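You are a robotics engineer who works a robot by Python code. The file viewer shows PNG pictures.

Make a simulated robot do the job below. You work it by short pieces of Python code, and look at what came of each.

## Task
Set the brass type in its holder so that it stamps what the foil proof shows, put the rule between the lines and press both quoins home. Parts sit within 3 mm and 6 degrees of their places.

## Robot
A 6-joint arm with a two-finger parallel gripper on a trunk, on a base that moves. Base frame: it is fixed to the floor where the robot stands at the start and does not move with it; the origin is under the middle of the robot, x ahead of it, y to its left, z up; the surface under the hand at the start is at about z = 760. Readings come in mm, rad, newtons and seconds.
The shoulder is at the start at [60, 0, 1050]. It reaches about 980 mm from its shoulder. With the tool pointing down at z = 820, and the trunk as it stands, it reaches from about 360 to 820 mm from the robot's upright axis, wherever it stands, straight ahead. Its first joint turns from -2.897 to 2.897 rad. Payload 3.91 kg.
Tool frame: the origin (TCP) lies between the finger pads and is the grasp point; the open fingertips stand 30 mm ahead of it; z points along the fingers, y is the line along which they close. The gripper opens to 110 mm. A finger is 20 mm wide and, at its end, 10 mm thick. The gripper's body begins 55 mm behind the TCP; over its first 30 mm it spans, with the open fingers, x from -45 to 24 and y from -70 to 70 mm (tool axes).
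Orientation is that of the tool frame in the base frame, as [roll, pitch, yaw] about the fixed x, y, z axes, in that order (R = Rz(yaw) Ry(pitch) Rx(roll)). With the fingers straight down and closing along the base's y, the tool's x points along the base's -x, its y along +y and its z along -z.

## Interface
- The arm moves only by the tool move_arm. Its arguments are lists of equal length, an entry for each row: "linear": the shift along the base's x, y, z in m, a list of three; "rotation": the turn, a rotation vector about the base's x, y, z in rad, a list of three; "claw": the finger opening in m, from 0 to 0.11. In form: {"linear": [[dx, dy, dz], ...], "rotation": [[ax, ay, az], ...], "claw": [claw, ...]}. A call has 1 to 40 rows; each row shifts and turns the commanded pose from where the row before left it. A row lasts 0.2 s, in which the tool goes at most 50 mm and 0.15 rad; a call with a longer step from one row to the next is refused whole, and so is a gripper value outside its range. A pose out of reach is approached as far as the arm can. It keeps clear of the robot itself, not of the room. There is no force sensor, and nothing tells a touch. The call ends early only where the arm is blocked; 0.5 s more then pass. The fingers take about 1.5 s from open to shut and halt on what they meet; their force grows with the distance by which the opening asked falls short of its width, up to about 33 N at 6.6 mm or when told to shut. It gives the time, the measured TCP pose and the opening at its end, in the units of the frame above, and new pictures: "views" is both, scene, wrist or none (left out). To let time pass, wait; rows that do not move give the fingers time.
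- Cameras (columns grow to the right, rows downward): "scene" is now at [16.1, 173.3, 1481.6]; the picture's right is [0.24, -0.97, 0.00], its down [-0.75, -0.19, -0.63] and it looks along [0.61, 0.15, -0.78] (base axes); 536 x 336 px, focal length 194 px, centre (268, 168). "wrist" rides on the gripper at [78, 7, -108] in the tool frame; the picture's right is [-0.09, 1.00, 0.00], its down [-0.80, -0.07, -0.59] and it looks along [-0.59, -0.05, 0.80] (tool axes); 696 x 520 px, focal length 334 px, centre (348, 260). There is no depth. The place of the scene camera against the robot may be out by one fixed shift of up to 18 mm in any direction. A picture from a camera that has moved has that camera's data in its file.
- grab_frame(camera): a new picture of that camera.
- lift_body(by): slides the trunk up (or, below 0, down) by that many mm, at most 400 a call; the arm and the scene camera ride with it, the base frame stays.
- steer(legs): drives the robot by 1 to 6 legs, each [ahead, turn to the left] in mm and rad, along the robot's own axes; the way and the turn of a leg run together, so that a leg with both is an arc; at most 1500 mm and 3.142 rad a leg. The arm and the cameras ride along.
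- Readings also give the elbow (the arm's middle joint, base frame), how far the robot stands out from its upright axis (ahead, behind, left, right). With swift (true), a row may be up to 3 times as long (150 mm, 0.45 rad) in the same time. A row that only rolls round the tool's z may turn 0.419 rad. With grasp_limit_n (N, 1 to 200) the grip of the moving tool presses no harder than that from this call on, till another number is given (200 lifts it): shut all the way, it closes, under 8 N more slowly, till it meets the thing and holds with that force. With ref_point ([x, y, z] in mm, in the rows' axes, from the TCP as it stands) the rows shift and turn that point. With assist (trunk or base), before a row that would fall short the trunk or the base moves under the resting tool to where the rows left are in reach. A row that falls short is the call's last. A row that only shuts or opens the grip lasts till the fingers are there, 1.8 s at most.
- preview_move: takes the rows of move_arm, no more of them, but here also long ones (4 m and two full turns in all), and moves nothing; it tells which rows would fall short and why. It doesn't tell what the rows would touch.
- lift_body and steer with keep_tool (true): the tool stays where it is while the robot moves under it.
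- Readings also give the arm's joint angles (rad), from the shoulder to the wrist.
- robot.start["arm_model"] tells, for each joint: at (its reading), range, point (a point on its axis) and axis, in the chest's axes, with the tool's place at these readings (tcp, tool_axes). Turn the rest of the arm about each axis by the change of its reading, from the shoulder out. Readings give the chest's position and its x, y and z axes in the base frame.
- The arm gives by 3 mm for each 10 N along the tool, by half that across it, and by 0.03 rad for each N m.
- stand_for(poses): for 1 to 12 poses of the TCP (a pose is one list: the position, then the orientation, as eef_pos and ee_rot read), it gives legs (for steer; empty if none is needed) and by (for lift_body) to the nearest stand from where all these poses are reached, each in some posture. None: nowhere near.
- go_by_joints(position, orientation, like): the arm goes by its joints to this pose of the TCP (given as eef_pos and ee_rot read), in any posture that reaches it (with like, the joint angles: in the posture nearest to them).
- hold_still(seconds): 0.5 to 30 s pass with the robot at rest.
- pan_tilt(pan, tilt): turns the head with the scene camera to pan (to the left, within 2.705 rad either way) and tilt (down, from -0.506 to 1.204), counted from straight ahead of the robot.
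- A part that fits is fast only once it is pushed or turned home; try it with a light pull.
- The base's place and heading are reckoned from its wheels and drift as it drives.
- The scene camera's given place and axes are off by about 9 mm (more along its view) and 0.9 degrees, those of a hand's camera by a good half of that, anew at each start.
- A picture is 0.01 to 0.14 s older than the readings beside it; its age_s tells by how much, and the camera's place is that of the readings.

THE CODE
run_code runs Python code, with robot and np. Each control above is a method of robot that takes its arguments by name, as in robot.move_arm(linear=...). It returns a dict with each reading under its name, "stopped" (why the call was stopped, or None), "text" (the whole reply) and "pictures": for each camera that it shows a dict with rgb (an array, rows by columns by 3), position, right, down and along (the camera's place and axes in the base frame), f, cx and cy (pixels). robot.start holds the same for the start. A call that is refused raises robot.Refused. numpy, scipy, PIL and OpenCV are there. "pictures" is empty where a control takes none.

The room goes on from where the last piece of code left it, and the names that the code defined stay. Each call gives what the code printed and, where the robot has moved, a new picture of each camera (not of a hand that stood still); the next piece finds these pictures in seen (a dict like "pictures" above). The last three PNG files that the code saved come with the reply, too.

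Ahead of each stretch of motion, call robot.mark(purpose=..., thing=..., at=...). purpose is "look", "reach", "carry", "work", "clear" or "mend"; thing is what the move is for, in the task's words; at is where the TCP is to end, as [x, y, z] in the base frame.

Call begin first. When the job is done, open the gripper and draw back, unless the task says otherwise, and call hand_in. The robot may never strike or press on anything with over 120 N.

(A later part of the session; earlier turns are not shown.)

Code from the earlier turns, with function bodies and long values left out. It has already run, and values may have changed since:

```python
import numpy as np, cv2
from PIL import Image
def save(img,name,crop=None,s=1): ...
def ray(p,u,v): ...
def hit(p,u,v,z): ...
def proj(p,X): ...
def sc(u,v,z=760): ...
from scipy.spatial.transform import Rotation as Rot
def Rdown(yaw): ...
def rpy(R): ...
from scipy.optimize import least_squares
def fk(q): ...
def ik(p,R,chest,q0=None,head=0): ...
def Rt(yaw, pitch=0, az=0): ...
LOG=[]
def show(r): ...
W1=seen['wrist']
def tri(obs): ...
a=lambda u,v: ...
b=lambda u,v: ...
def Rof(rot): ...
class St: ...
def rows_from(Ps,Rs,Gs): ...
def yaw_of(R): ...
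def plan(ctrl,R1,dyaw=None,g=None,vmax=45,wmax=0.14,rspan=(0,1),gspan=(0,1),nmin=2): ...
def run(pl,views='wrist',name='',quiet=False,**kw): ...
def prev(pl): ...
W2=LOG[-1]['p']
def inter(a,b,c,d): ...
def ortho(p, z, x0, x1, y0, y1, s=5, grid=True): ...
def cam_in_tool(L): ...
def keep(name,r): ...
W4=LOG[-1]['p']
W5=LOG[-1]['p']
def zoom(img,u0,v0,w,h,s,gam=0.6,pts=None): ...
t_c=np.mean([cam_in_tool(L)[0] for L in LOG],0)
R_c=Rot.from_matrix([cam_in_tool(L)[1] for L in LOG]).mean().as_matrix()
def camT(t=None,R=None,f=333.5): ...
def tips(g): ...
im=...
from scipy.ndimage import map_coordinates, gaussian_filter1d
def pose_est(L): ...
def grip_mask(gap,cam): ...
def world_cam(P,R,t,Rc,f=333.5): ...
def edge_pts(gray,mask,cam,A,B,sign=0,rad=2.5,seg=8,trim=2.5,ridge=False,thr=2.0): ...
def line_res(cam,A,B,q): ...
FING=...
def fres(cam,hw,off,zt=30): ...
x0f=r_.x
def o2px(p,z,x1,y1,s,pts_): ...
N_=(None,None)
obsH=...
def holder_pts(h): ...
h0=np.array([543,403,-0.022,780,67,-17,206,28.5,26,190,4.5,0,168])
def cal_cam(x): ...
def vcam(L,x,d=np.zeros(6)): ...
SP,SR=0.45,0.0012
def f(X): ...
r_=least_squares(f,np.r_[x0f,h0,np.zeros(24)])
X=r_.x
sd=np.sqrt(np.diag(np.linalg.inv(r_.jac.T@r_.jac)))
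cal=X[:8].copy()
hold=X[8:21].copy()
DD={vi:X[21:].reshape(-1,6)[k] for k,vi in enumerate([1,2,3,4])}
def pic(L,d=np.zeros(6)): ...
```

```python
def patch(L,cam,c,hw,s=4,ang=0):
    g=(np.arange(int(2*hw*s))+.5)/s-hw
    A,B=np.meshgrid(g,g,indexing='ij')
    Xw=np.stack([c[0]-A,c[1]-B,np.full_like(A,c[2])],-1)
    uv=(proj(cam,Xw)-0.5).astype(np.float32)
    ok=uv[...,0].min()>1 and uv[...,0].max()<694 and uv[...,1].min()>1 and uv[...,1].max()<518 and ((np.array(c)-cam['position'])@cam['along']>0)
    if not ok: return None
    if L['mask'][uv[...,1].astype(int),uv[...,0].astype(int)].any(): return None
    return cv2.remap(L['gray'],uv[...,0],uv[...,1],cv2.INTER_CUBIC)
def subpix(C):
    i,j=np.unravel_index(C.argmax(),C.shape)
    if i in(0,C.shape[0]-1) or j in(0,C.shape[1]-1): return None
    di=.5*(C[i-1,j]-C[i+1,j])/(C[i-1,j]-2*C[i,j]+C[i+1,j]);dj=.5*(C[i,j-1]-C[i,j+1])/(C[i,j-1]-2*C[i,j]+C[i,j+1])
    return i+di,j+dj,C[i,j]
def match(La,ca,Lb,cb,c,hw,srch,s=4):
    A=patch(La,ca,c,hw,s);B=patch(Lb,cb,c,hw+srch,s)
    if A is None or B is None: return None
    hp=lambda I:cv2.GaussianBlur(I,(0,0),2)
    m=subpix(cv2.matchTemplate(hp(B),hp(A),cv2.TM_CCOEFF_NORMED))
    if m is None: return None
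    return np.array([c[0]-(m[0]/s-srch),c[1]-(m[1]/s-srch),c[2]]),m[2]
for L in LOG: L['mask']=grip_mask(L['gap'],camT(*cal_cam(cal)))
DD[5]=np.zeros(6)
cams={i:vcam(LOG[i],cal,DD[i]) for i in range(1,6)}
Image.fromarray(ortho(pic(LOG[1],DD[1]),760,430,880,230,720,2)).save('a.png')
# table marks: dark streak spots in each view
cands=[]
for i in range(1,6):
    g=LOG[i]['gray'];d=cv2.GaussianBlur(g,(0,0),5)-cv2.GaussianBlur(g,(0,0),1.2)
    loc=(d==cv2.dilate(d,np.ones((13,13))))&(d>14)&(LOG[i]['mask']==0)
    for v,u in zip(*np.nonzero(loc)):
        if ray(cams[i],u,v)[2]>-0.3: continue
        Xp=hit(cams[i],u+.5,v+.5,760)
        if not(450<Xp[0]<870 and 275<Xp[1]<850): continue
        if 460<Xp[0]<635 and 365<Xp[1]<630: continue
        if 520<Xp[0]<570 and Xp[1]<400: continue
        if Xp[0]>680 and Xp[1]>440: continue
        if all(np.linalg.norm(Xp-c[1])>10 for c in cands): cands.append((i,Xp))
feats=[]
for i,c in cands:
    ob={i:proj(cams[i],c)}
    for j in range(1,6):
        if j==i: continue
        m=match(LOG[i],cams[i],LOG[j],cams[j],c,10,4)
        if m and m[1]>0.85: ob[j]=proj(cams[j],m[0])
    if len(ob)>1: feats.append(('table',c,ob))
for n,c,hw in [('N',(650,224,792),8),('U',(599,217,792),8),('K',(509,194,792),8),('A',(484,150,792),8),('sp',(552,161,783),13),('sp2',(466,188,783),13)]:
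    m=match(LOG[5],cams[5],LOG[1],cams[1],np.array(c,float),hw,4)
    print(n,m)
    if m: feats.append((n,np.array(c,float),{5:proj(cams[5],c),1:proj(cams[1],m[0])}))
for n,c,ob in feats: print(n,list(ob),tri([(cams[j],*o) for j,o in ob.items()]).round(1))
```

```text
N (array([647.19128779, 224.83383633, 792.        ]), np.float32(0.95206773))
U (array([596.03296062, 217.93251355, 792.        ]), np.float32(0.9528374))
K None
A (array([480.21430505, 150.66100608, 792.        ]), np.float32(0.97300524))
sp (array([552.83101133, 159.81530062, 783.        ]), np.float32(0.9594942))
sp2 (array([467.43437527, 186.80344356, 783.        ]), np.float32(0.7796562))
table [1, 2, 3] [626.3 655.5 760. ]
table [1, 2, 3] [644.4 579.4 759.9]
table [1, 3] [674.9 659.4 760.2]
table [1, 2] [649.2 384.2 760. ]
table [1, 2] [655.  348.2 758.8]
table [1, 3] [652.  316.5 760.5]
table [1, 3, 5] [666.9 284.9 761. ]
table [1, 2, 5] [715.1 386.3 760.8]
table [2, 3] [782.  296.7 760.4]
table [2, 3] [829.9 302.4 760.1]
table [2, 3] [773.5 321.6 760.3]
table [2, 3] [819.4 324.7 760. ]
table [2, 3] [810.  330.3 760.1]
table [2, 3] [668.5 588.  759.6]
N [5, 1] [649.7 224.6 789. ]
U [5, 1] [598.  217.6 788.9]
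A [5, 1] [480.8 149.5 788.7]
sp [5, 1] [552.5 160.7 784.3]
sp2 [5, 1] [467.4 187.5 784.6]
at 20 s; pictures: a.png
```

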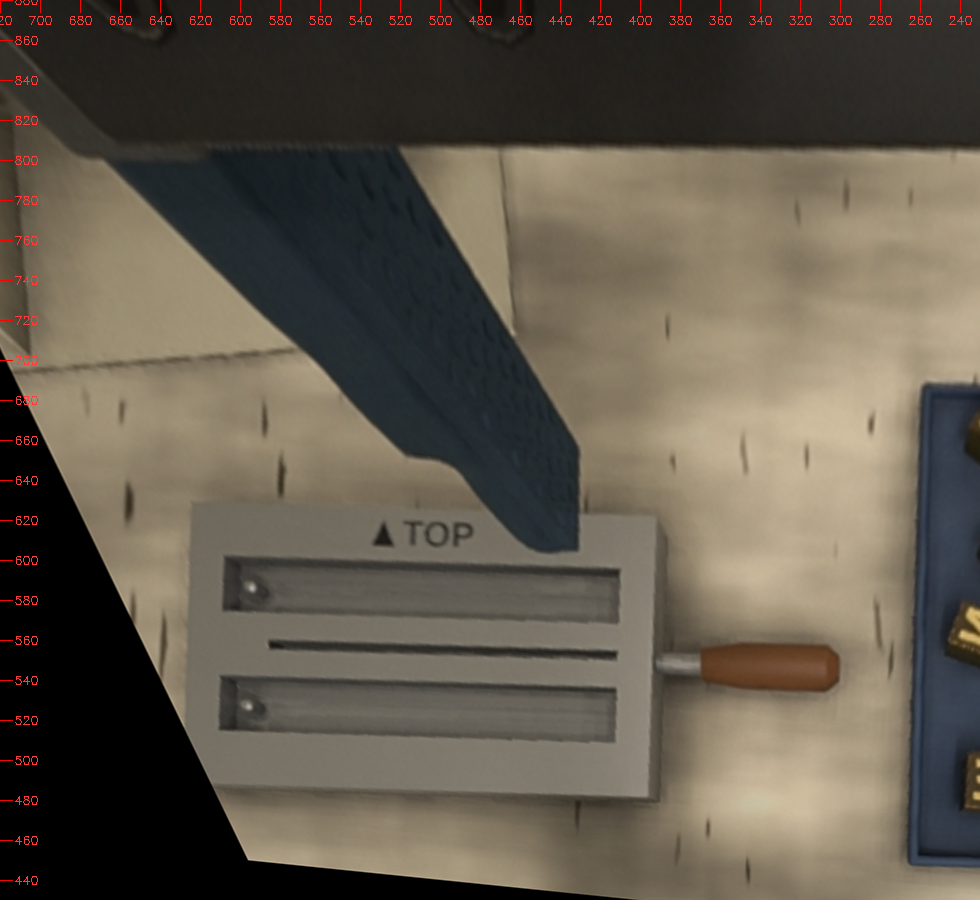

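```python
def holder_edges(h):
    HP=holder_pts(h);return [(HP[4*k+i],HP[4*k+(i+1)%4],k,i) for k in range(4) for i in range(4)]
def meas_holder(L,cam,h,rad=1.6,use=None):
    out=[]
    for e,(A,B,k,i) in enumerate(holder_edges(h)):
        if use is not None and e not in use: continue
        if ((A-cam['position'])@cam['along'])<20 or ((B-cam['position'])@cam['along'])<20: continue
        # picture seen from above: corners run clockwise, so the normal (right of the direction) points into the rectangle
        q=edge_pts(L['gray'],L['mask'],cam,A,B,sign=(-1 if k>0 else 0),rad=rad,seg=12,thr=3)
        if len(q): out.append((e,q))
    return out
EH={i:meas_holder(LOG[i],cams[i],hold) for i in (1,2,4)}
for i in EH:
    E=holder_edges(hold);print(i,[(e,len(q),round(float(np.median(line_res(cams[i],E[e][0],E[e][1],q))),2)) for e,q in EH[i]])
fe=[f_ for f_ in feats if f_[0]!='sp2']
def f(X):
    x=X[:8];h=X[8:21];D=X[21:51].reshape(-1,6);zt,zl=X[51:53];F=X[53:].reshape(-1,3);HP=holder_pts(h);E=holder_edges(h)
    res=[fres(camT(*cal_cam(x)),x[6],x[7])/0.3,x[:3]/5,x[3:6]/0.008,[(x[6]-10)/0.7],(D/np.r_[[SP]*3,[SR]*3]).ravel()]
    C={vi:vcam(LOG[vi],x,D[vi-1]) for vi in range(1,6)}
    for vi in (1,2,3,4):
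        for j,o in enumerate(obsH[vi]):
            if o is not None: res.append((proj(C[vi],HP[j])-o)/0.6)
    for vi in EH:
        for e,q in EH[vi]: res.append(line_res(C[vi],E[e][0],E[e][1],q)/(0.3*np.sqrt(max(1,len(q)/2))))
    for (n,c,ob),Xf in zip(fe,F):
        for j,o in ob.items(): res.append((proj(C[j],Xf)-o)/0.35)
        if n=='table': res.append([(Xf[2]-zt)/0.05])
        elif n in 'NUA': res.append([(Xf[2]-zl)/0.05])
    return np.concatenate(res)
X0=np.r_[cal,hold,np.zeros(30),760,789,np.concatenate([tri([(cams[j],*o) for j,o in ob.items()]) for n,c,ob in fe])]
r_=least_squares(f,X0,loss='soft_l1',x_scale='jac');X=r_.x
sd=np.sqrt(np.diag(np.linalg.inv(r_.jac.T@r_.jac)))
print(X[:8].round(4),sd[:8].round(4));print(X[8:21].round(3),sd[8:21].round(3));print(X[21:51].reshape(-1,6).round(4));print(X[51:53],sd[51:53],X[-3:],np.sqrt(np.mean(r_.fun**2)))
cal=X[:8].copy();hold=X[8:21].copy();DD={vi:X[21:51].reshape(-1,6)[vi-1] for vi in range(1,6)}
cams={i:vcam(LOG[i],cal,DD[i]) for i in range(1,6)}
Image.fromarray(np.hstack([zoom(W5['rgb'],320,135,55,75,12),zoom(W5['rgb'],455,88,55,75,12)])).save('a.png')
Image.fromarray(np.hstack([zoom(W5['rgb'],275,25,80,90,9),zoom(W5['rgb'],570,20,90,90,9)])).save('b.png')
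Image.fromarray(np.vstack([zoom(W4['rgb'],285,275,115,45,12),zoom(W1['rgb'],610,75,60,100,12)[:,:].transpose(1,0,2)[:,:1380].copy() if False else zoom(W1['rgb'],580,75,115,50,12)])).save('c.png')
```

```text
1 [(0, 2, 0.0), (1, 10, -0.25), (2, 18, -0.2), (3, 8, -0.2), (4, 10, 0.0), (5, 1, -0.1), (6, 15, -0.2), (7, 1, -0.1), (8, 13, -0.1), (10, 13, -0.1), (12, 15, 0.0), (13, 1, -0.3), (14, 16, -0.3), (15, 2, -0.0)]
2 [(0, 16, 0.0), (1, 13, -0.2), (2, 12, -0.1), (3, 6, -0.2), (4, 14, -0.0), (5, 2, -0.1), (6, 14, -0.2), (7, 1, 0.2), (8, 13, -0.0), (10, 13, -0.3), (12, 14, -0.1), (13, 2, -0.2), (14, 14, -0.2), (15, 1, 0.1)]
4 [(0, 24, -0.0), (1, 21, -0.0), (2, 21, -0.2), (4, 19, -0.4), (5, 3, -0.2), (6, 19, -0.1), (8, 18, -0.35), (10, 18, -0.2), (12, 19, -0.3), (13, 3, -0.2), (14, 18, -0.3)]
[-3.9842 -3.5361  3.1667 -0.007   0.0044  0.0062  9.5117  1.0782] [0.335  0.2068 0.4468 0.0011 0.0014 0.0013 0.173  0.1457]
[545.183 404.456  -0.03  781.545  66.198 -16.149 202.712  28.044  26.066 186.362   4.459   0.155 164.119] [0.299 0.356 0.002 0.728 0.16  0.094 0.462 0.077 0.108 0.417 0.131 0.171 0.456]
[[ 0.1625  0.7868  0.0473  0.0004 -0.0001  0.0004]
 [-0.3592  0.1291  0.3942  0.0004 -0.0001 -0.0003]
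 [ 0.309  -0.3089 -0.6209 -0.     -0.0006  0.0001]
 [-0.2381  0.0686  0.1251  0.0001 -0.0001  0.0015]
 [ 0.0852 -0.4788 -0.1023 -0.     -0.0002 -0.0008]]
[760.18654889 788.52186585] [0.76253993 0.76307709] [552.88579873 160.59282502 784.31336998] 0.2973998833583795
at 20 s; pictures: a.png, b.png, c.png
```

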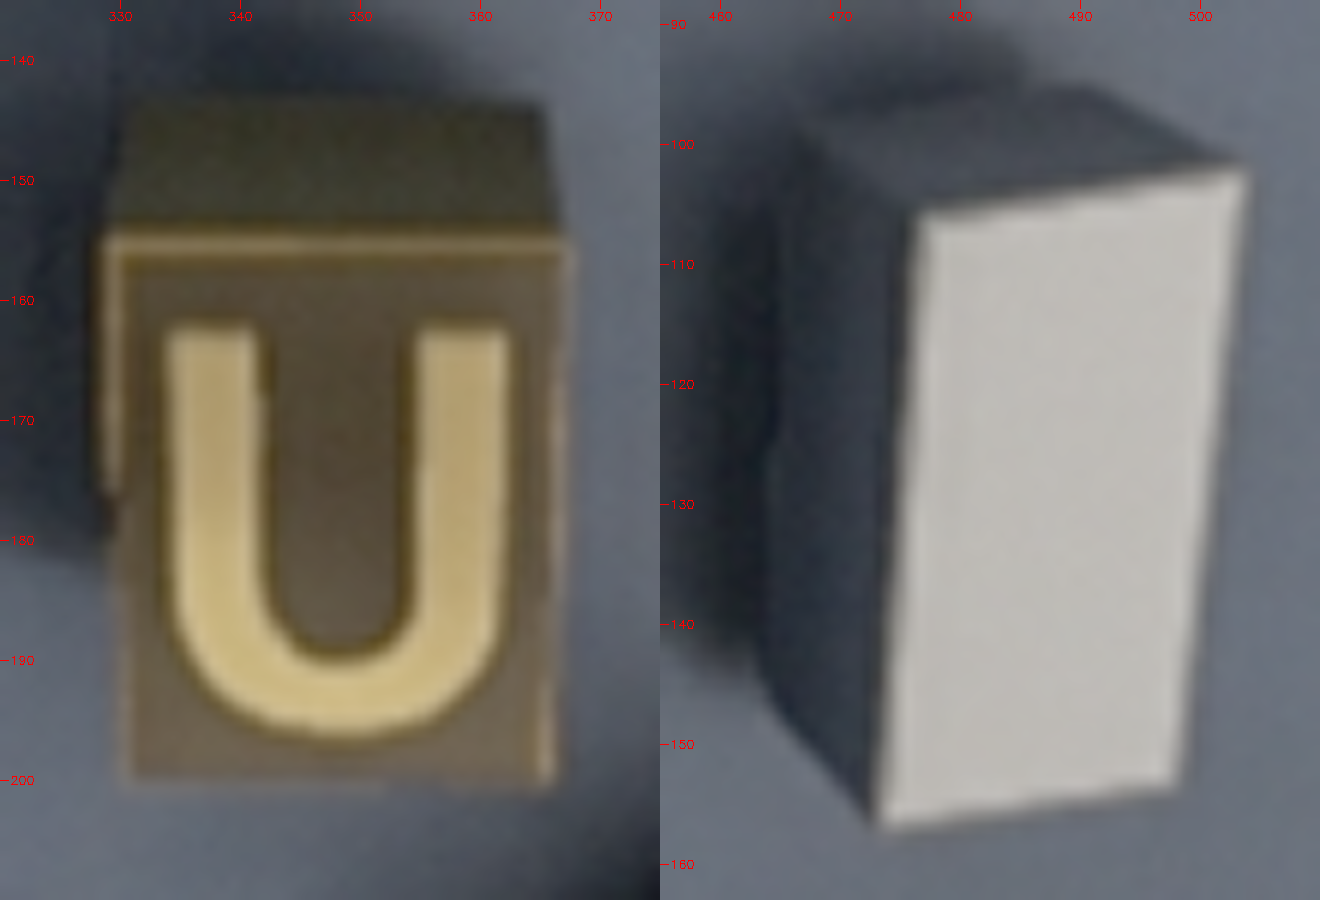

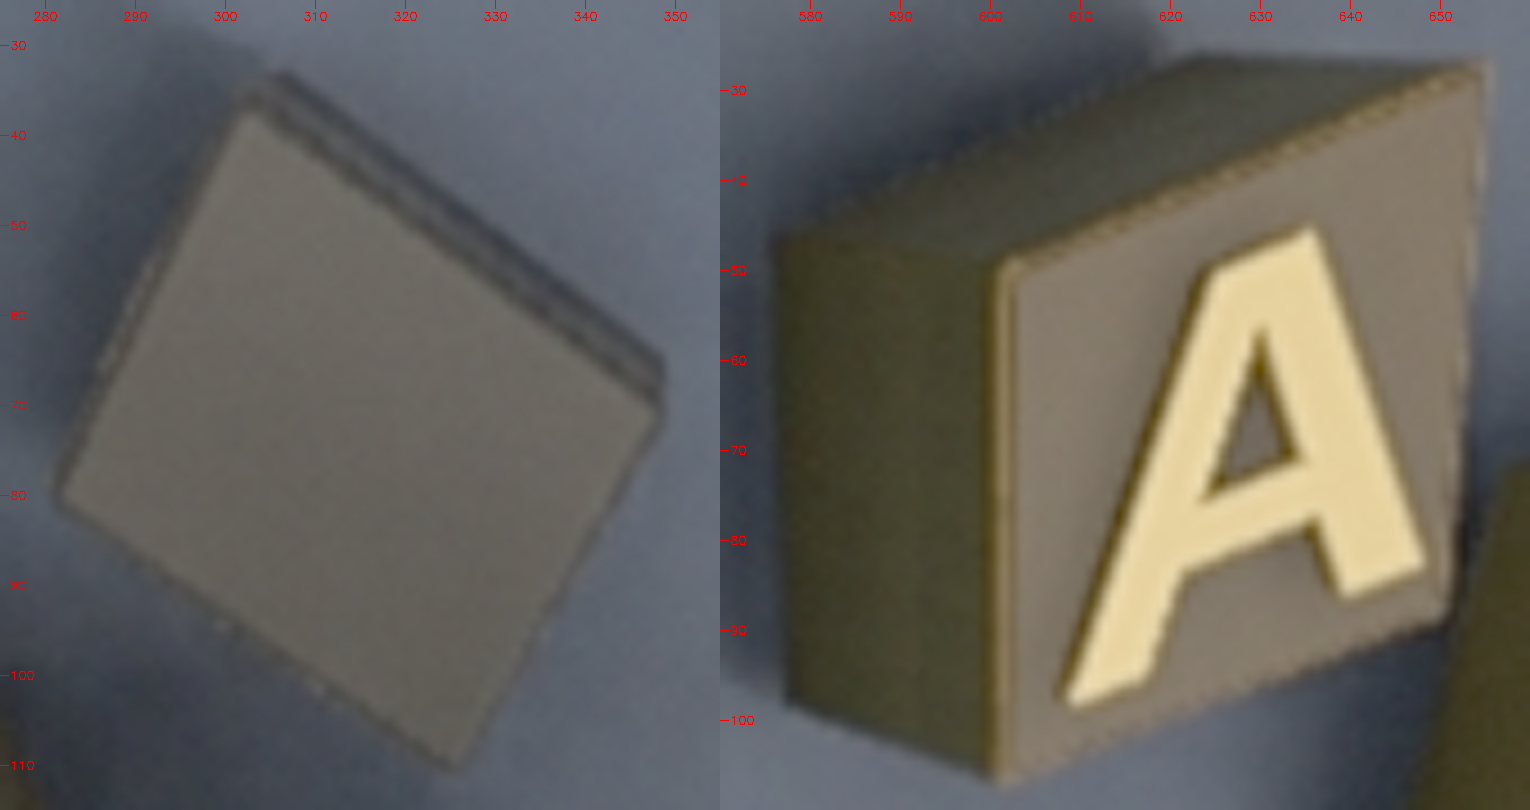

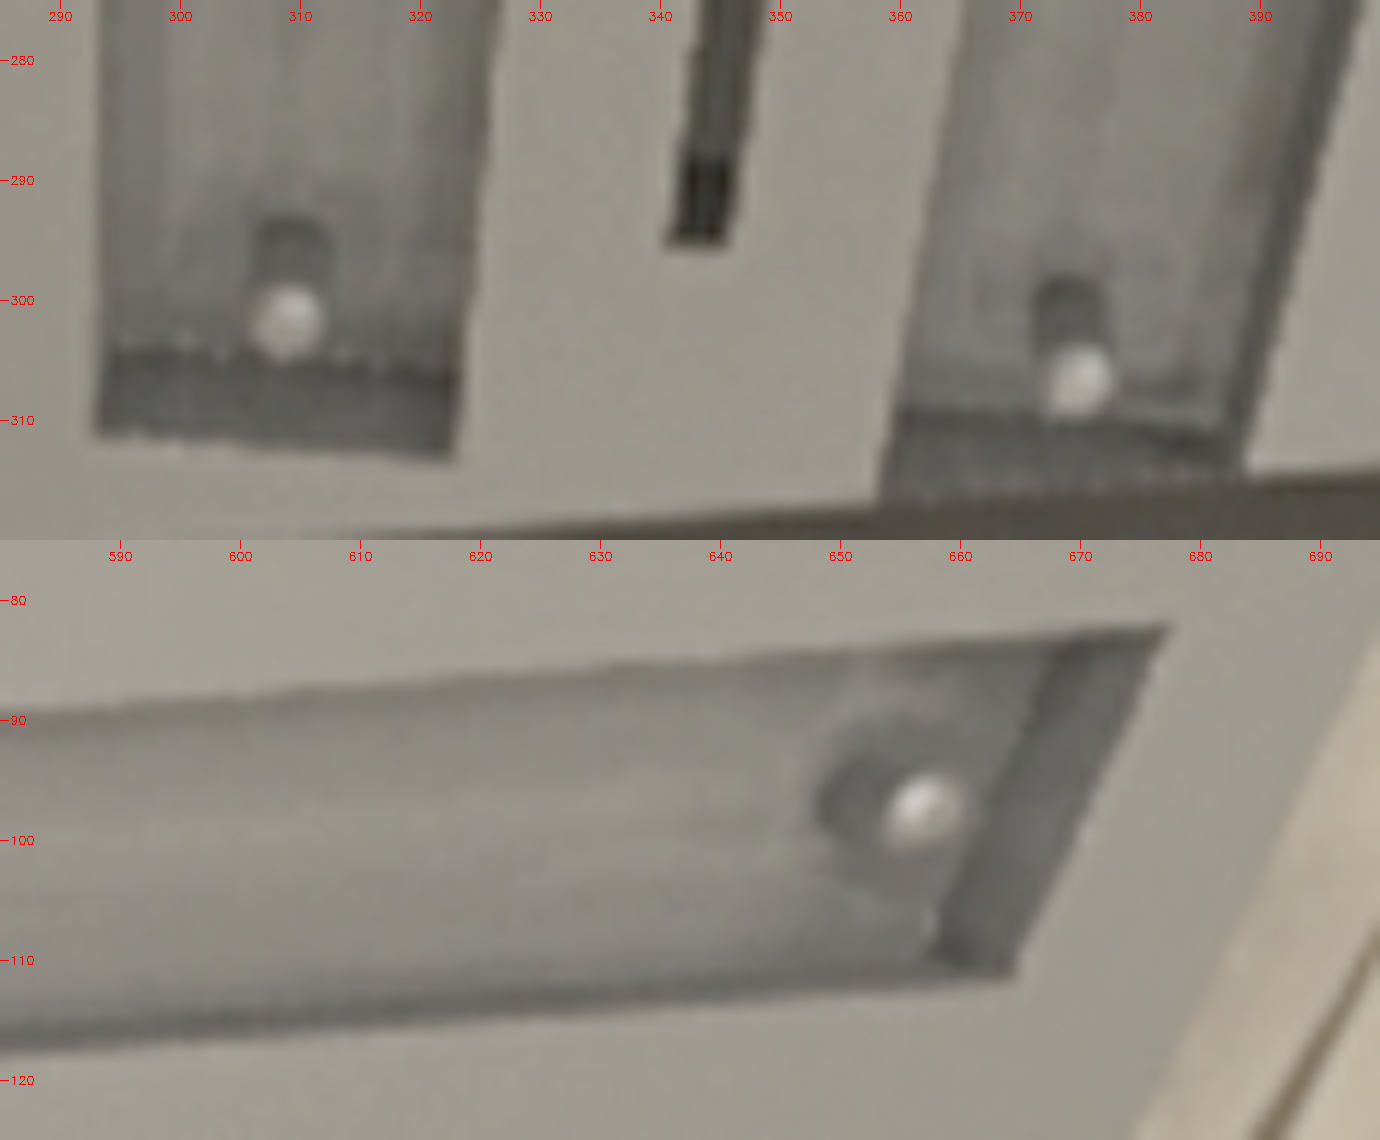

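```python
c5=cams[5];c4=cams[4];c1=cams[1]
def zfoot(cam,top_xy,u,v):
    d=ray(cam,u,v);o=cam['position'];t=((np.array(top_xy[:2])-o[:2])@d[:2])/(d[:2]@d[:2]);return (o+t*d)
def quad(cam,px,z):
    Q=np.array([hit(cam,u,v,z) for u,v in px]);print('  centre',Q.mean(0).round(2),'sides',np.linalg.norm(Q-np.roll(Q,-1,0),axis=1).round(2),'angles',[round(np.degrees(np.arctan2(*(Q[(i+1)%4]-Q[i])[[1,0]])),1) for i in range(4)]);return Q
print('U');QU=quad(c5,[(328.3,154.5),(367.8,154.8),(366.3,200.6),(330,200.3)],788.3)
print(zfoot(c5,QU[1],365.3,143.3))
print('A');QA=quad(c5,[(600.3,48.8),(656,26.2),(651,88.6),(600.3,107.8)],788.3)
print(zfoot(c5,QA[0],576,46),zfoot(c5,QA[3],577.2,98.3),zfoot(c5,QA[1],623,26))
print('space');QS=quad(c5,[(476.4,105.8),(504.2,101.6),(498.3,153.6),(472.6,157.3)],784.3)
print(zfoot(c5,QS[3],463.2,143.5),zfoot(c5,QS[1],491,95))
print('quoin')
q1=o2px(c1,790,680,270,5,[(374,170),(473,172),(472,290),(372,289)])
Qq=[(302,35.5),(348.5,70),(325.7,111),(280.8,80.5)]
print([tri([(c5,*Qq[i]),(c1,*q1[j])]).round(1) for i,j in((0,1),(1,2),(2,3),(3,0))])
QQ=quad(c5,Qq,790)
HP=holder_pts(hold)
print('floor',zfoot(c4,HP[4],293.8,304.0),zfoot(c4,HP[7],323.3,306.0),zfoot(c1,HP[15],668,84.5),zfoot(c1,HP[12],657,109.5))
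pin=tri([(c4,374.7,306.6),(c1,657,97.5)]);print('pin top',pin)
def H2W(a,b,z=None,h=None):
    h=hold if h is None else h;th=h[2];return np.array([h[0]+a*np.cos(th)-b*np.sin(th),h[1]+a*np.sin(th)+b*np.cos(th),h[3] if z is None else z])
def W2H(X,h=None):
    h=hold if h is None else h;th=h[2];d=np.array(X[:2])-h[:2];return np.array([d@[np.cos(th),np.sin(th)],d@[-np.sin(th),np.cos(th)],X[2]])
print(W2H(pin),W2H(hit(c4,309,301.7,pin[2])),W2H(hit(c4,309.3,295.6,771.5)),W2H(hit(c4,374,300.6,771.5)))
```

```text
U
  centre [598.44 217.07 788.3 ] sides [20.15 25.61 20.16 25.57] angles [np.float64(-148.2), np.float64(122.5), np.float64(31.7), np.float64(-57.5)]
[597.02926199 201.21906804 768.9406531 ]
A
  centre [521.07 107.98 788.3 ] sides [21.28 25.68 21.29 25.87] angles [np.float64(-125.6), np.float64(146.5), np.float64(54.9), np.float64(-33.5)]
[537.96773304 109.61099524 769.61207985] [516.58808138 123.33131983 768.22689392] [525.46135604  92.48588958 768.03610961]
space
  centre [551.77 159.76 784.3 ] sides [13.03 25.27 13.17 25.34] angles [np.float64(-139.5), np.float64(131.1), np.float64(40.8), np.float64(-49.2)]
[548.29088    172.47681576 763.58170248] [555.08079609 146.15651397 766.67356294]
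quoin
[array([648.7, 174. , 785.5]), array([624.9, 174.2, 785.2]), array([625. , 194.6, 785.6]), array([648.8, 194.3, 786. ])]
  centre [637.1  183.94 790.  ] sides [23.1  19.89 23.29 19.85] angles [np.float64(179.4), np.float64(89.9), np.float64(-0.7), np.float64(-90.6)]
floor [592.00166487 589.46894656 772.42024117] [566.20848867 590.26941253 772.17671493] [513.11495914 591.06352427 773.1378853 ] [535.47843541 591.31910408 772.14197512]
pin top [522.29652512 580.8083316  779.20293978]
[-28.24285646 175.57395522 779.20293978] [ 27.77464699 175.76122541 779.20293978] [ 28.16522698 175.9144304  771.5       ] [-28.23411078 176.00547504 771.5       ]
at 20 s; pictures: none, as the robot has not moved
```

```python
Image.fromarray(np.hstack([zoom(W5['rgb'],455,135,165,130,8,gam=0.5)])).save('a.png')
Image.fromarray(np.hstack([zoom(W1['rgb'],0,80,170,185,7,gam=0.5)])).save('b.png')
Image.fromarray(np.hstack([zoom(W1['rgb'],250,180,100,90,12,gam=0.45)])).save('c.png')
```

```text
at 20 s; pictures: a.png, b.png, c.png
```

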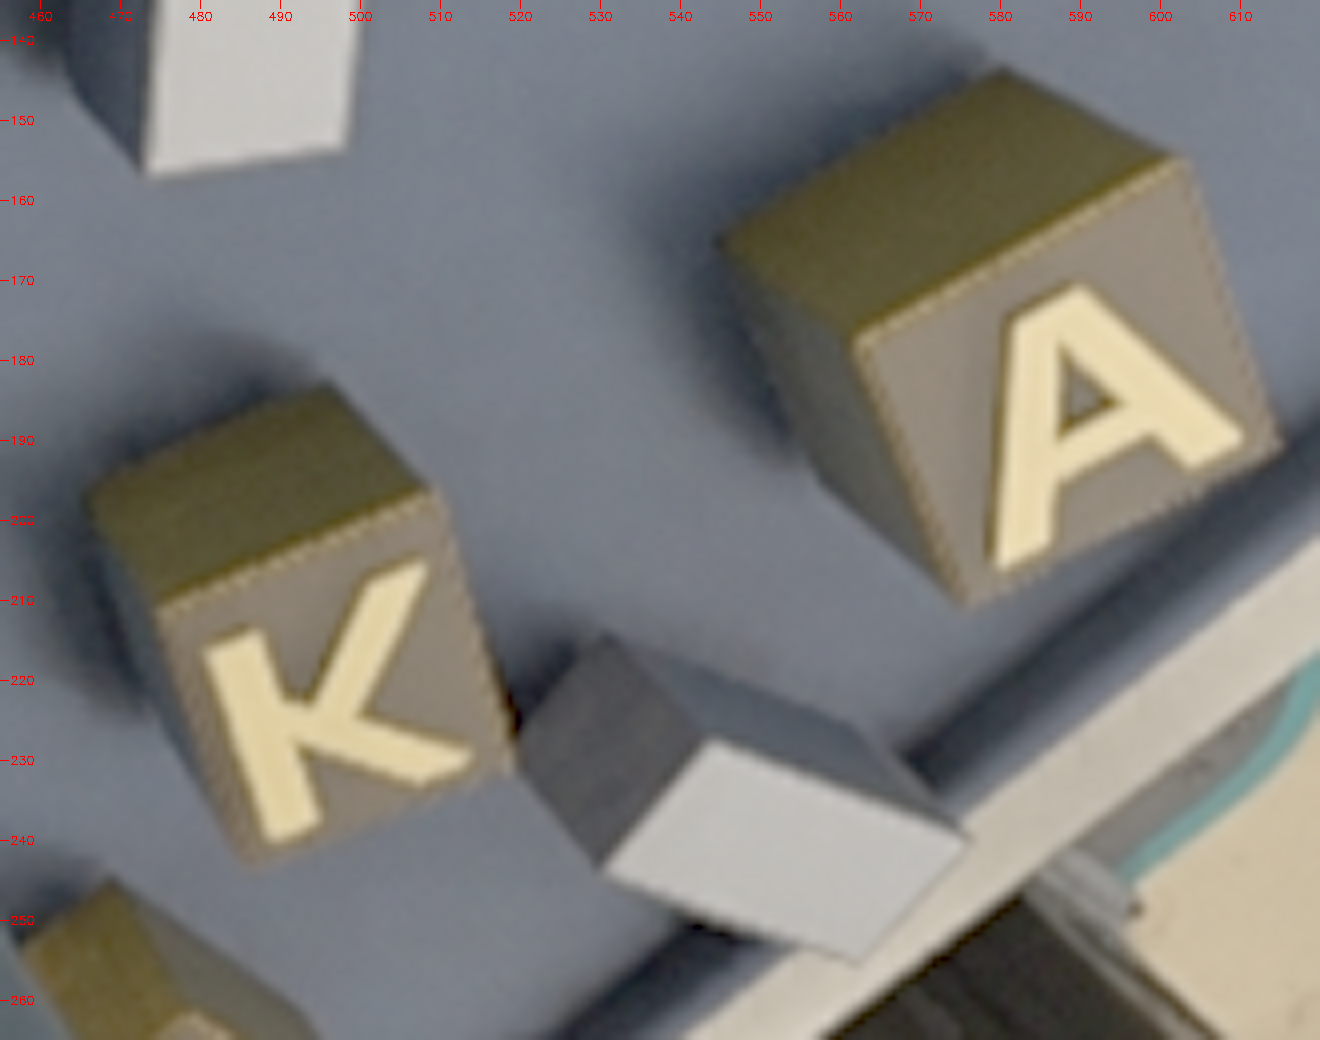

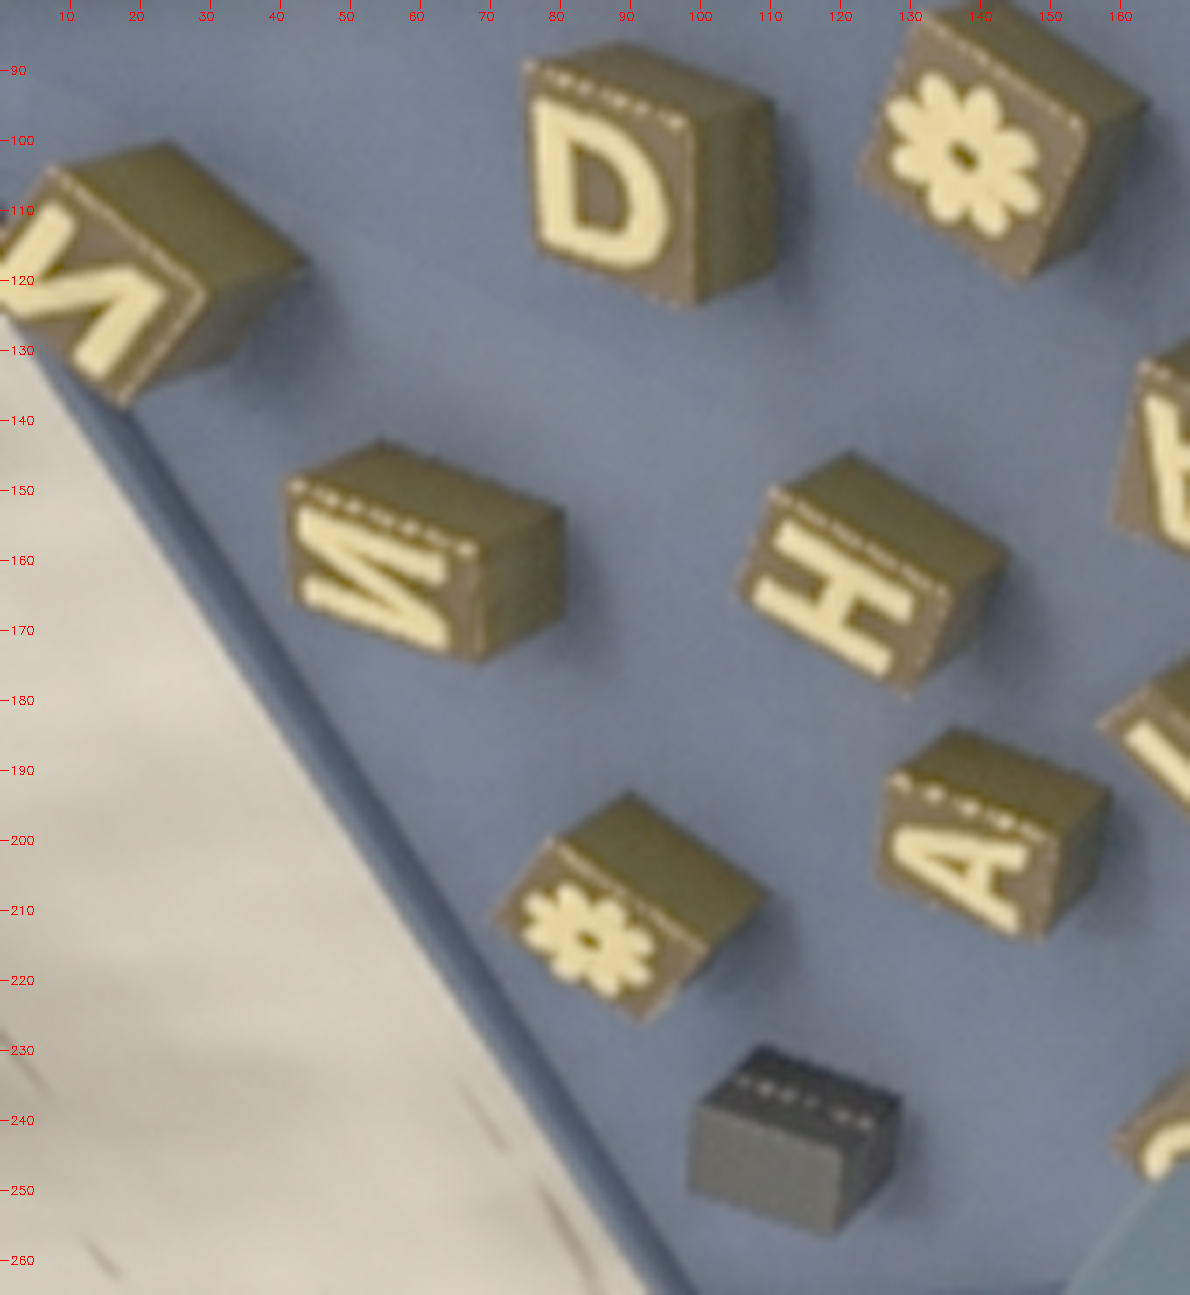

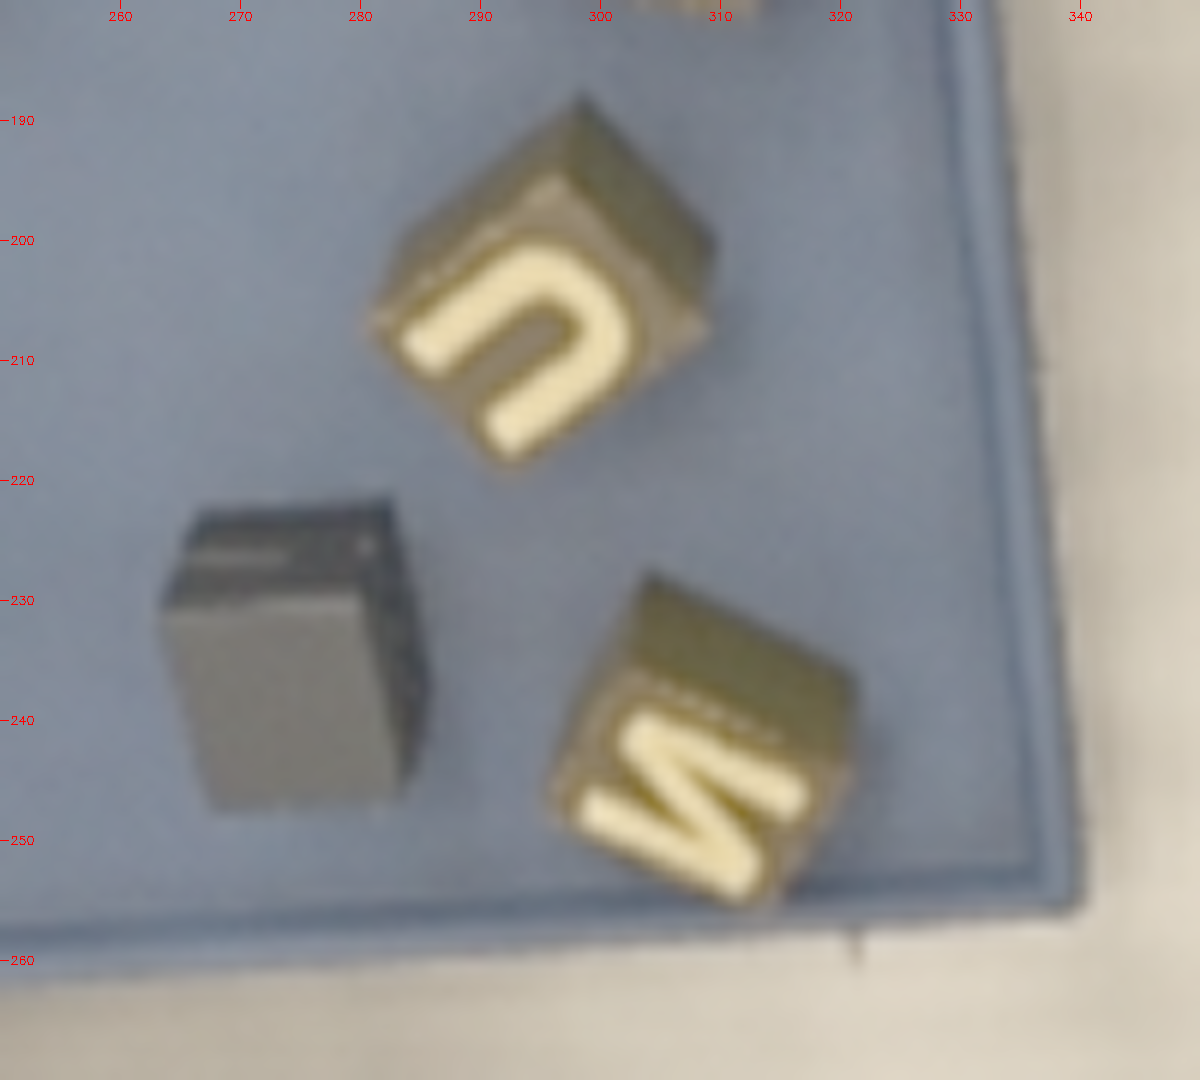

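```python
print('A2');Q=quad(c5,[(561.4,177.6),(603.3,154),(615.3,190.3),(575.5,211.3)],788.3)
print(zfoot(c5,Q[0],544,165),zfoot(c5,Q[1],580,143),zfoot(c5,Q[3],557.3,195))
print('sp2');Q=quad(c5,[(543.6,227.2),(576.4,240),(562.3,255.4),(530,243.8)],784.3)
print(zfoot(c5,Q[0],530.8,214),zfoot(c5,Q[1],561,225),zfoot(c5,Q[3],518,229.5))
Image.fromarray(np.hstack([zoom(W5['rgb'],175,115,60,60,12,gam=0.45),zoom(W1['rgb'],290,215,60,60,12,gam=0.45)])).save('a.png')
def stretch(im):
    g=cv2.GaussianBlur(im[...,2].astype(np.float32),(0,0),2);g=g-cv2.GaussianBlur(g,(0,0),25);return np.clip(128+g*25,0,255).astype(np.uint8)
Image.fromarray(np.hstack([stretch(ortho(pic(LOG[1],DD[1]),764,520,700,120,280,4,False)),stretch(ortho(pic(LOG[5],DD[5]),764,520,700,120,280,4,False))])).save('b.png')
```

```text
A2
  centre [486.78 150.36 788.3 ] sides [20.95 25.37 21.02 25.54] angles [np.float64(-110.6), np.float64(160.4), np.float64(69.9), np.float64(-19.8)]
[502.44396945 156.04506338 769.21605277] [494.99930309 136.85995537 768.09489556] [478.39652397 164.16177483 767.4461684 ]
sp2
  centre [467.86 185.4  784.3 ] sides [25.26 12.43 25.2  12.7 ] angles [np.float64(-169.0), np.float64(102.1), np.float64(11.6), np.float64(-77.7)]
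[481.60996725 181.83660323 767.44533606] [456.78433289 176.82119977 765.96857941] [478.91997609 194.26197223 766.80000771]
at 20 s; pictures: a.png, b.png
```

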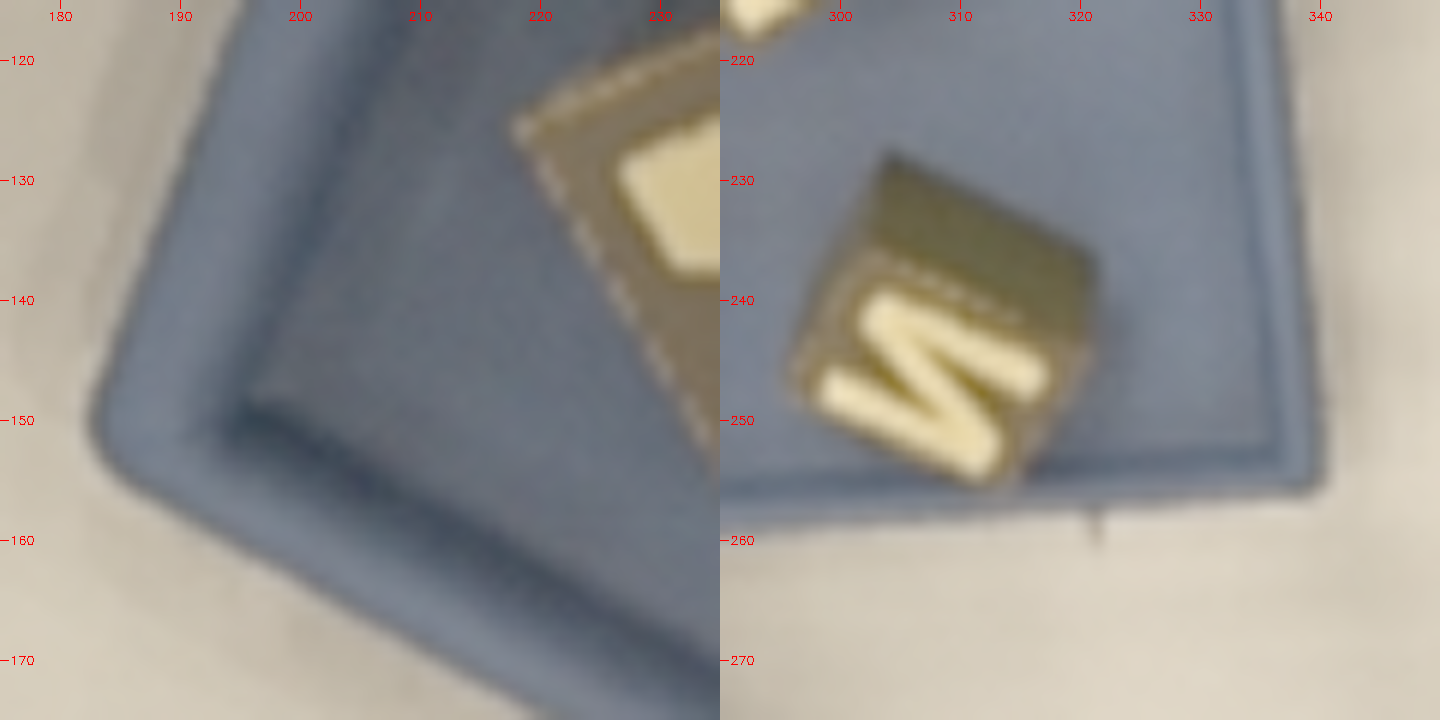

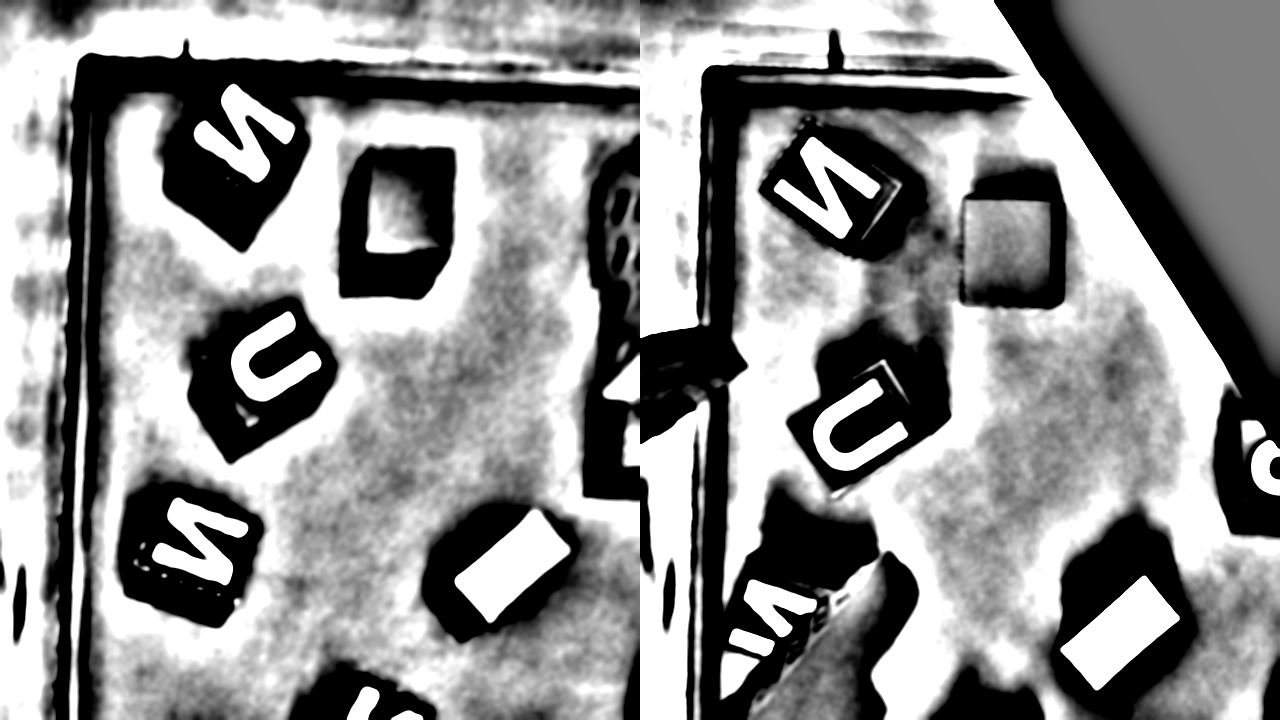

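```python
print('corner',tri([(c5,197.3,147.5),(c1,335.2,251.6)]))
for z in np.arange(756,774,1.5):
    out=[]
    for (x0,x1,y0,y1) in [(575,612,143,185)]:
        ims=[]
        for i in (1,5):
            im=ortho(pic(LOG[i],DD[i]),z,x0-10,x1+10,y0-10,y1+10,3,False).astype(np.float32).sum(2)
            g=cv2.GaussianBlur(im,(0,0),3)-cv2.GaussianBlur(im,(0,0),10);ims.append(g[30:-30,30:-30])
        out.append(np.corrcoef(ims[0].ravel(),ims[1].ravel())[0,1].round(3))
    print(z,out)
```

```text
corner [675.44890703 253.98109671 767.55035766]
756.0 [np.float64(0.056)]
757.5 [np.float64(0.076)]
759.0 [np.float64(0.106)]
760.5 [np.float64(0.136)]
762.0 [np.float64(0.156)]
763.5 [np.float64(0.171)]
765.0 [np.float64(0.172)]
766.5 [np.float64(0.162)]
768.0 [np.float64(0.148)]
769.5 [np.float64(0.154)]
771.0 [np.float64(0.173)]
772.5 [np.float64(0.211)]
at 20 s; pictures: none, as the robot has not moved
```

```python
from scipy.spatial import ConvexHull
def prep(L):
    if 'chroma' in L: return L
    a=L['p']['rgb'].astype(np.float32)
    L['gray']=cv2.cvtColor(L['p']['rgb'],cv2.COLOR_RGB2GRAY).astype(np.float32)
    L['chroma']=np.clip(200*(a[...,0]-a[...,2])/(a[...,0]+a[...,2]+12),-60,25)
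    L['P'],L['R']=pose_est(L);L['mask']=grip_mask(L['gap'],camT(*cal_cam(cal)))
    return L
def box(x,y,ph,w,zt,zb,l=25.3):
    u=np.array([np.cos(ph),np.sin(ph),0]);v=np.array([-np.sin(ph),np.cos(ph),0])
    T=[np.array([x,y,0])+a*l/2*u+b*w/2*v for a,b in((1,1),(1,-1),(-1,-1),(-1,1))]
    return np.array([t+[0,0,zt] for t in T]+[t+[0,0,zb] for t in T])
def fit_box(L,cam,pc,rads=(5,3,2,1.5),freew=False):
    prep(L);x=np.array([pc['x'],pc['y'],pc['ph'],pc['w']],float);kind=pc['kind']
    zt,zb,l=dict(type=(788.3,768.3,25.3),space=(784.3,767,25.2),quoin=(785.6,767,24.6))[kind]
    for rad in rads:
        B=box(*x,zt,zb,l);uv=proj(cam,B)
        if kind=='space': order=[0,1,2,3];img=L['gray']
        else: order=list(ConvexHull(uv).vertices);img=L['chroma']
        ob=[]
        for i,j in zip(order,order[1:]+order[:1]):
            q=edge_pts(img,L['mask'],cam,B[i],B[j],sign=1,rad=rad,seg=5,trim=2,thr=2.5)
            if len(q): ob.append((i,j,q))
        n=sum(len(q) for _,_,q in ob)
        if n<5: return None
        def f(y):
            B=box(*y,zt,zb,l)
            return np.concatenate([line_res(cam,B[i],B[j],q)/0.4 for i,j,q in ob]+[[(y[3]-pc['w'])/(2 if freew else 0.3),(y[0]-pc['x'])/5,(y[1]-pc['y'])/5,(y[2]-pc['ph'])/0.2]])
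        r=least_squares(f,x,loss='soft_l1');x=r.x
    return x,n,float(np.sqrt(np.mean(r.fun**2))*0.4)
d2r=np.radians
PC={n:dict(x=x,y=y,ph=d2r(ph),w=w,kind=k) for n,(x,y,ph,w,k) in dict(
 U=(598.4,217.1,-57.7,20,'type'),Na=(650,223,55,20,'type'),Nb=(556,234,75,20,'type'),Nc=(520,-20,55,20,'type'),Nd=(475,-34,-55,20,'type'),
 D=(473,45,-22,20,'type'),Aa=(486.8,150.4,-19.8,21,'type'),Ab=(521,108,-34.5,21,'type'),Ac=(576,48,-113,21,'type'),G=(638,63,22,21,'type'),
 K=(512,194,153,20,'type'),H=(531,48,-43,20,'type'),I=(564,89,27,10,'type'),Fa=(476,96,40,23,'type'),Fb=(582,-19,40,23,'type'),
 E=(485,231,0,19,'type'),P=(587,128,0,19,'type'),R=(639,127,0,20,'type'),
 Sa=(551.8,159.8,-49.2,12.7,'space'),Sb=(467.9,185.4,11.5,12.7,'space'),Qa=(636.8,184.3,0,21,'quoin'),Qb=(626,-18,-35,21,'quoin')).items()}
def draw_pc(im,x1,y1,s,pcs=None):
    for n,pc in PC.items():
        if pcs and n not in pcs: continue
        B=box(pc['x'],pc['y'],pc['ph'],pc['w'],0,0)[:4]
        q=np.stack([(y1-B[:,1])*s,(x1-B[:,0])*s],1)
        cv2.polylines(im,[np.int32((q-.5)*16)],True,(0,255,0),1,cv2.LINE_AA,4)
        m=(q[0]+q[1])/2;cv2.circle(im,(int(m[0]),int(m[1])),3,(255,0,0),-1);cv2.putText(im,n,(int(q[:,0].max()),int(q[:,1].mean())),0,.45,(255,255,255),1)
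    return im
for n,pc in PC.items():
    o=None
    if n!='G' and n!='R': o=fit_box(LOG[1],cams[1],pc,freew=True)
    o5=fit_box(LOG[5],cams[5],pc,freew=True) if n in('U','Na','K','Aa','Ab','Sa','Sb','Qa') else None
    fm=lambda o:None if o is None else (o[0][:2].round(1),round(np.degrees(o[0][2]),1),round(o[0][3],1),o[1],round(o[2],2))
    print(n,fm(o),fm(o5))
    o=o5 or o
    if o is not None: pc['x'],pc['y'],pc['ph']=o[0][:3]
Image.fromarray(draw_pc(ortho(pic(LOG[1],DD[1]),788.3,440,680,-60,270,4),680,270,4)).save('a.png')
```

```text
U (array([598.2, 217.8]), np.float64(-57.9), np.float64(20.0), 12, 0.12) (array([598.5, 217.3]), np.float64(-56.9), np.float64(21.0), 28, 0.4)
Na (array([651.2, 224.1]), np.float64(54.0), np.float64(20.8), 12, 0.25) (array([650.4, 224.1]), np.float64(54.4), np.float64(19.3), 31, 0.39)
Nb (array([556., 235.]), np.float64(71.3), np.float64(20.0), 12, 0.49) None
Nc (array([521.4, -16.8]), np.float64(59.9), np.float64(20.1), 17, 0.32) None
Nd (array([479.4, -32.2]), np.float64(-61.4), np.float64(19.8), 13, 0.29) None
D (array([474.9,  46. ]), np.float64(-28.0), np.float64(20.2), 19, 0.24) None
Aa (array([485.3, 150.7]), np.float64(-20.0), np.float64(20.7), 16, 0.08) (array([486.4, 150.4]), np.float64(-18.4), np.float64(20.7), 31, 0.55)
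Ab (array([519.7, 107.8]), np.float64(-33.2), np.float64(20.6), 14, 0.11) (array([520.6, 107.9]), np.float64(-33.7), np.float64(20.9), 43, 0.58)
Ac (array([573.9,  46.2]), np.float64(-124.0), np.float64(21.1), 14, 0.21) None
G None None
K (array([509.8, 193.1]), np.float64(151.6), np.float64(20.1), 15, 0.14) (array([510.3, 192.1]), np.float64(155.5), np.float64(18.9), 20, 0.62)
H (array([532.4,  46.2]), np.float64(-47.4), np.float64(24.0), 12, 0.43) None
I (array([563.3,  87.9]), np.float64(25.8), np.float64(12.2), 12, 0.25) None
Fa (array([476.5,  96.6]), np.float64(44.9), np.float64(25.0), 15, 0.17) None
Fb (array([580.6, -19.2]), np.float64(33.9), np.float64(22.4), 14, 0.23) None
E (array([485.8, 230.5]), np.float64(-3.2), np.float64(19.4), 15, 0.28) None
P None None
R None None
Sa (array([551.4, 160. ]), np.float64(-48.8), np.float64(13.0), 8, 0.09) (array([551.7, 159.8]), np.float64(-48.9), np.float64(12.5), 26, 0.24)
Sb (array([467.1, 185.8]), np.float64(11.6), np.float64(12.8), 12, 0.08) (array([467.9, 185.5]), np.float64(11.9), np.float64(12.6), 18, 0.35)
Qa (array([639. , 183.5]), np.float64(2.4), np.float64(17.1), 7, 0.4) (array([637.3, 185.5]), np.float64(-1.0), np.float64(19.3), 35, 0.23)
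Qb (array([631.9, -20.2]), np.float64(-33.4), np.float64(22.5), 8, 0.23) None
at 20 s; pictures: a.png
```

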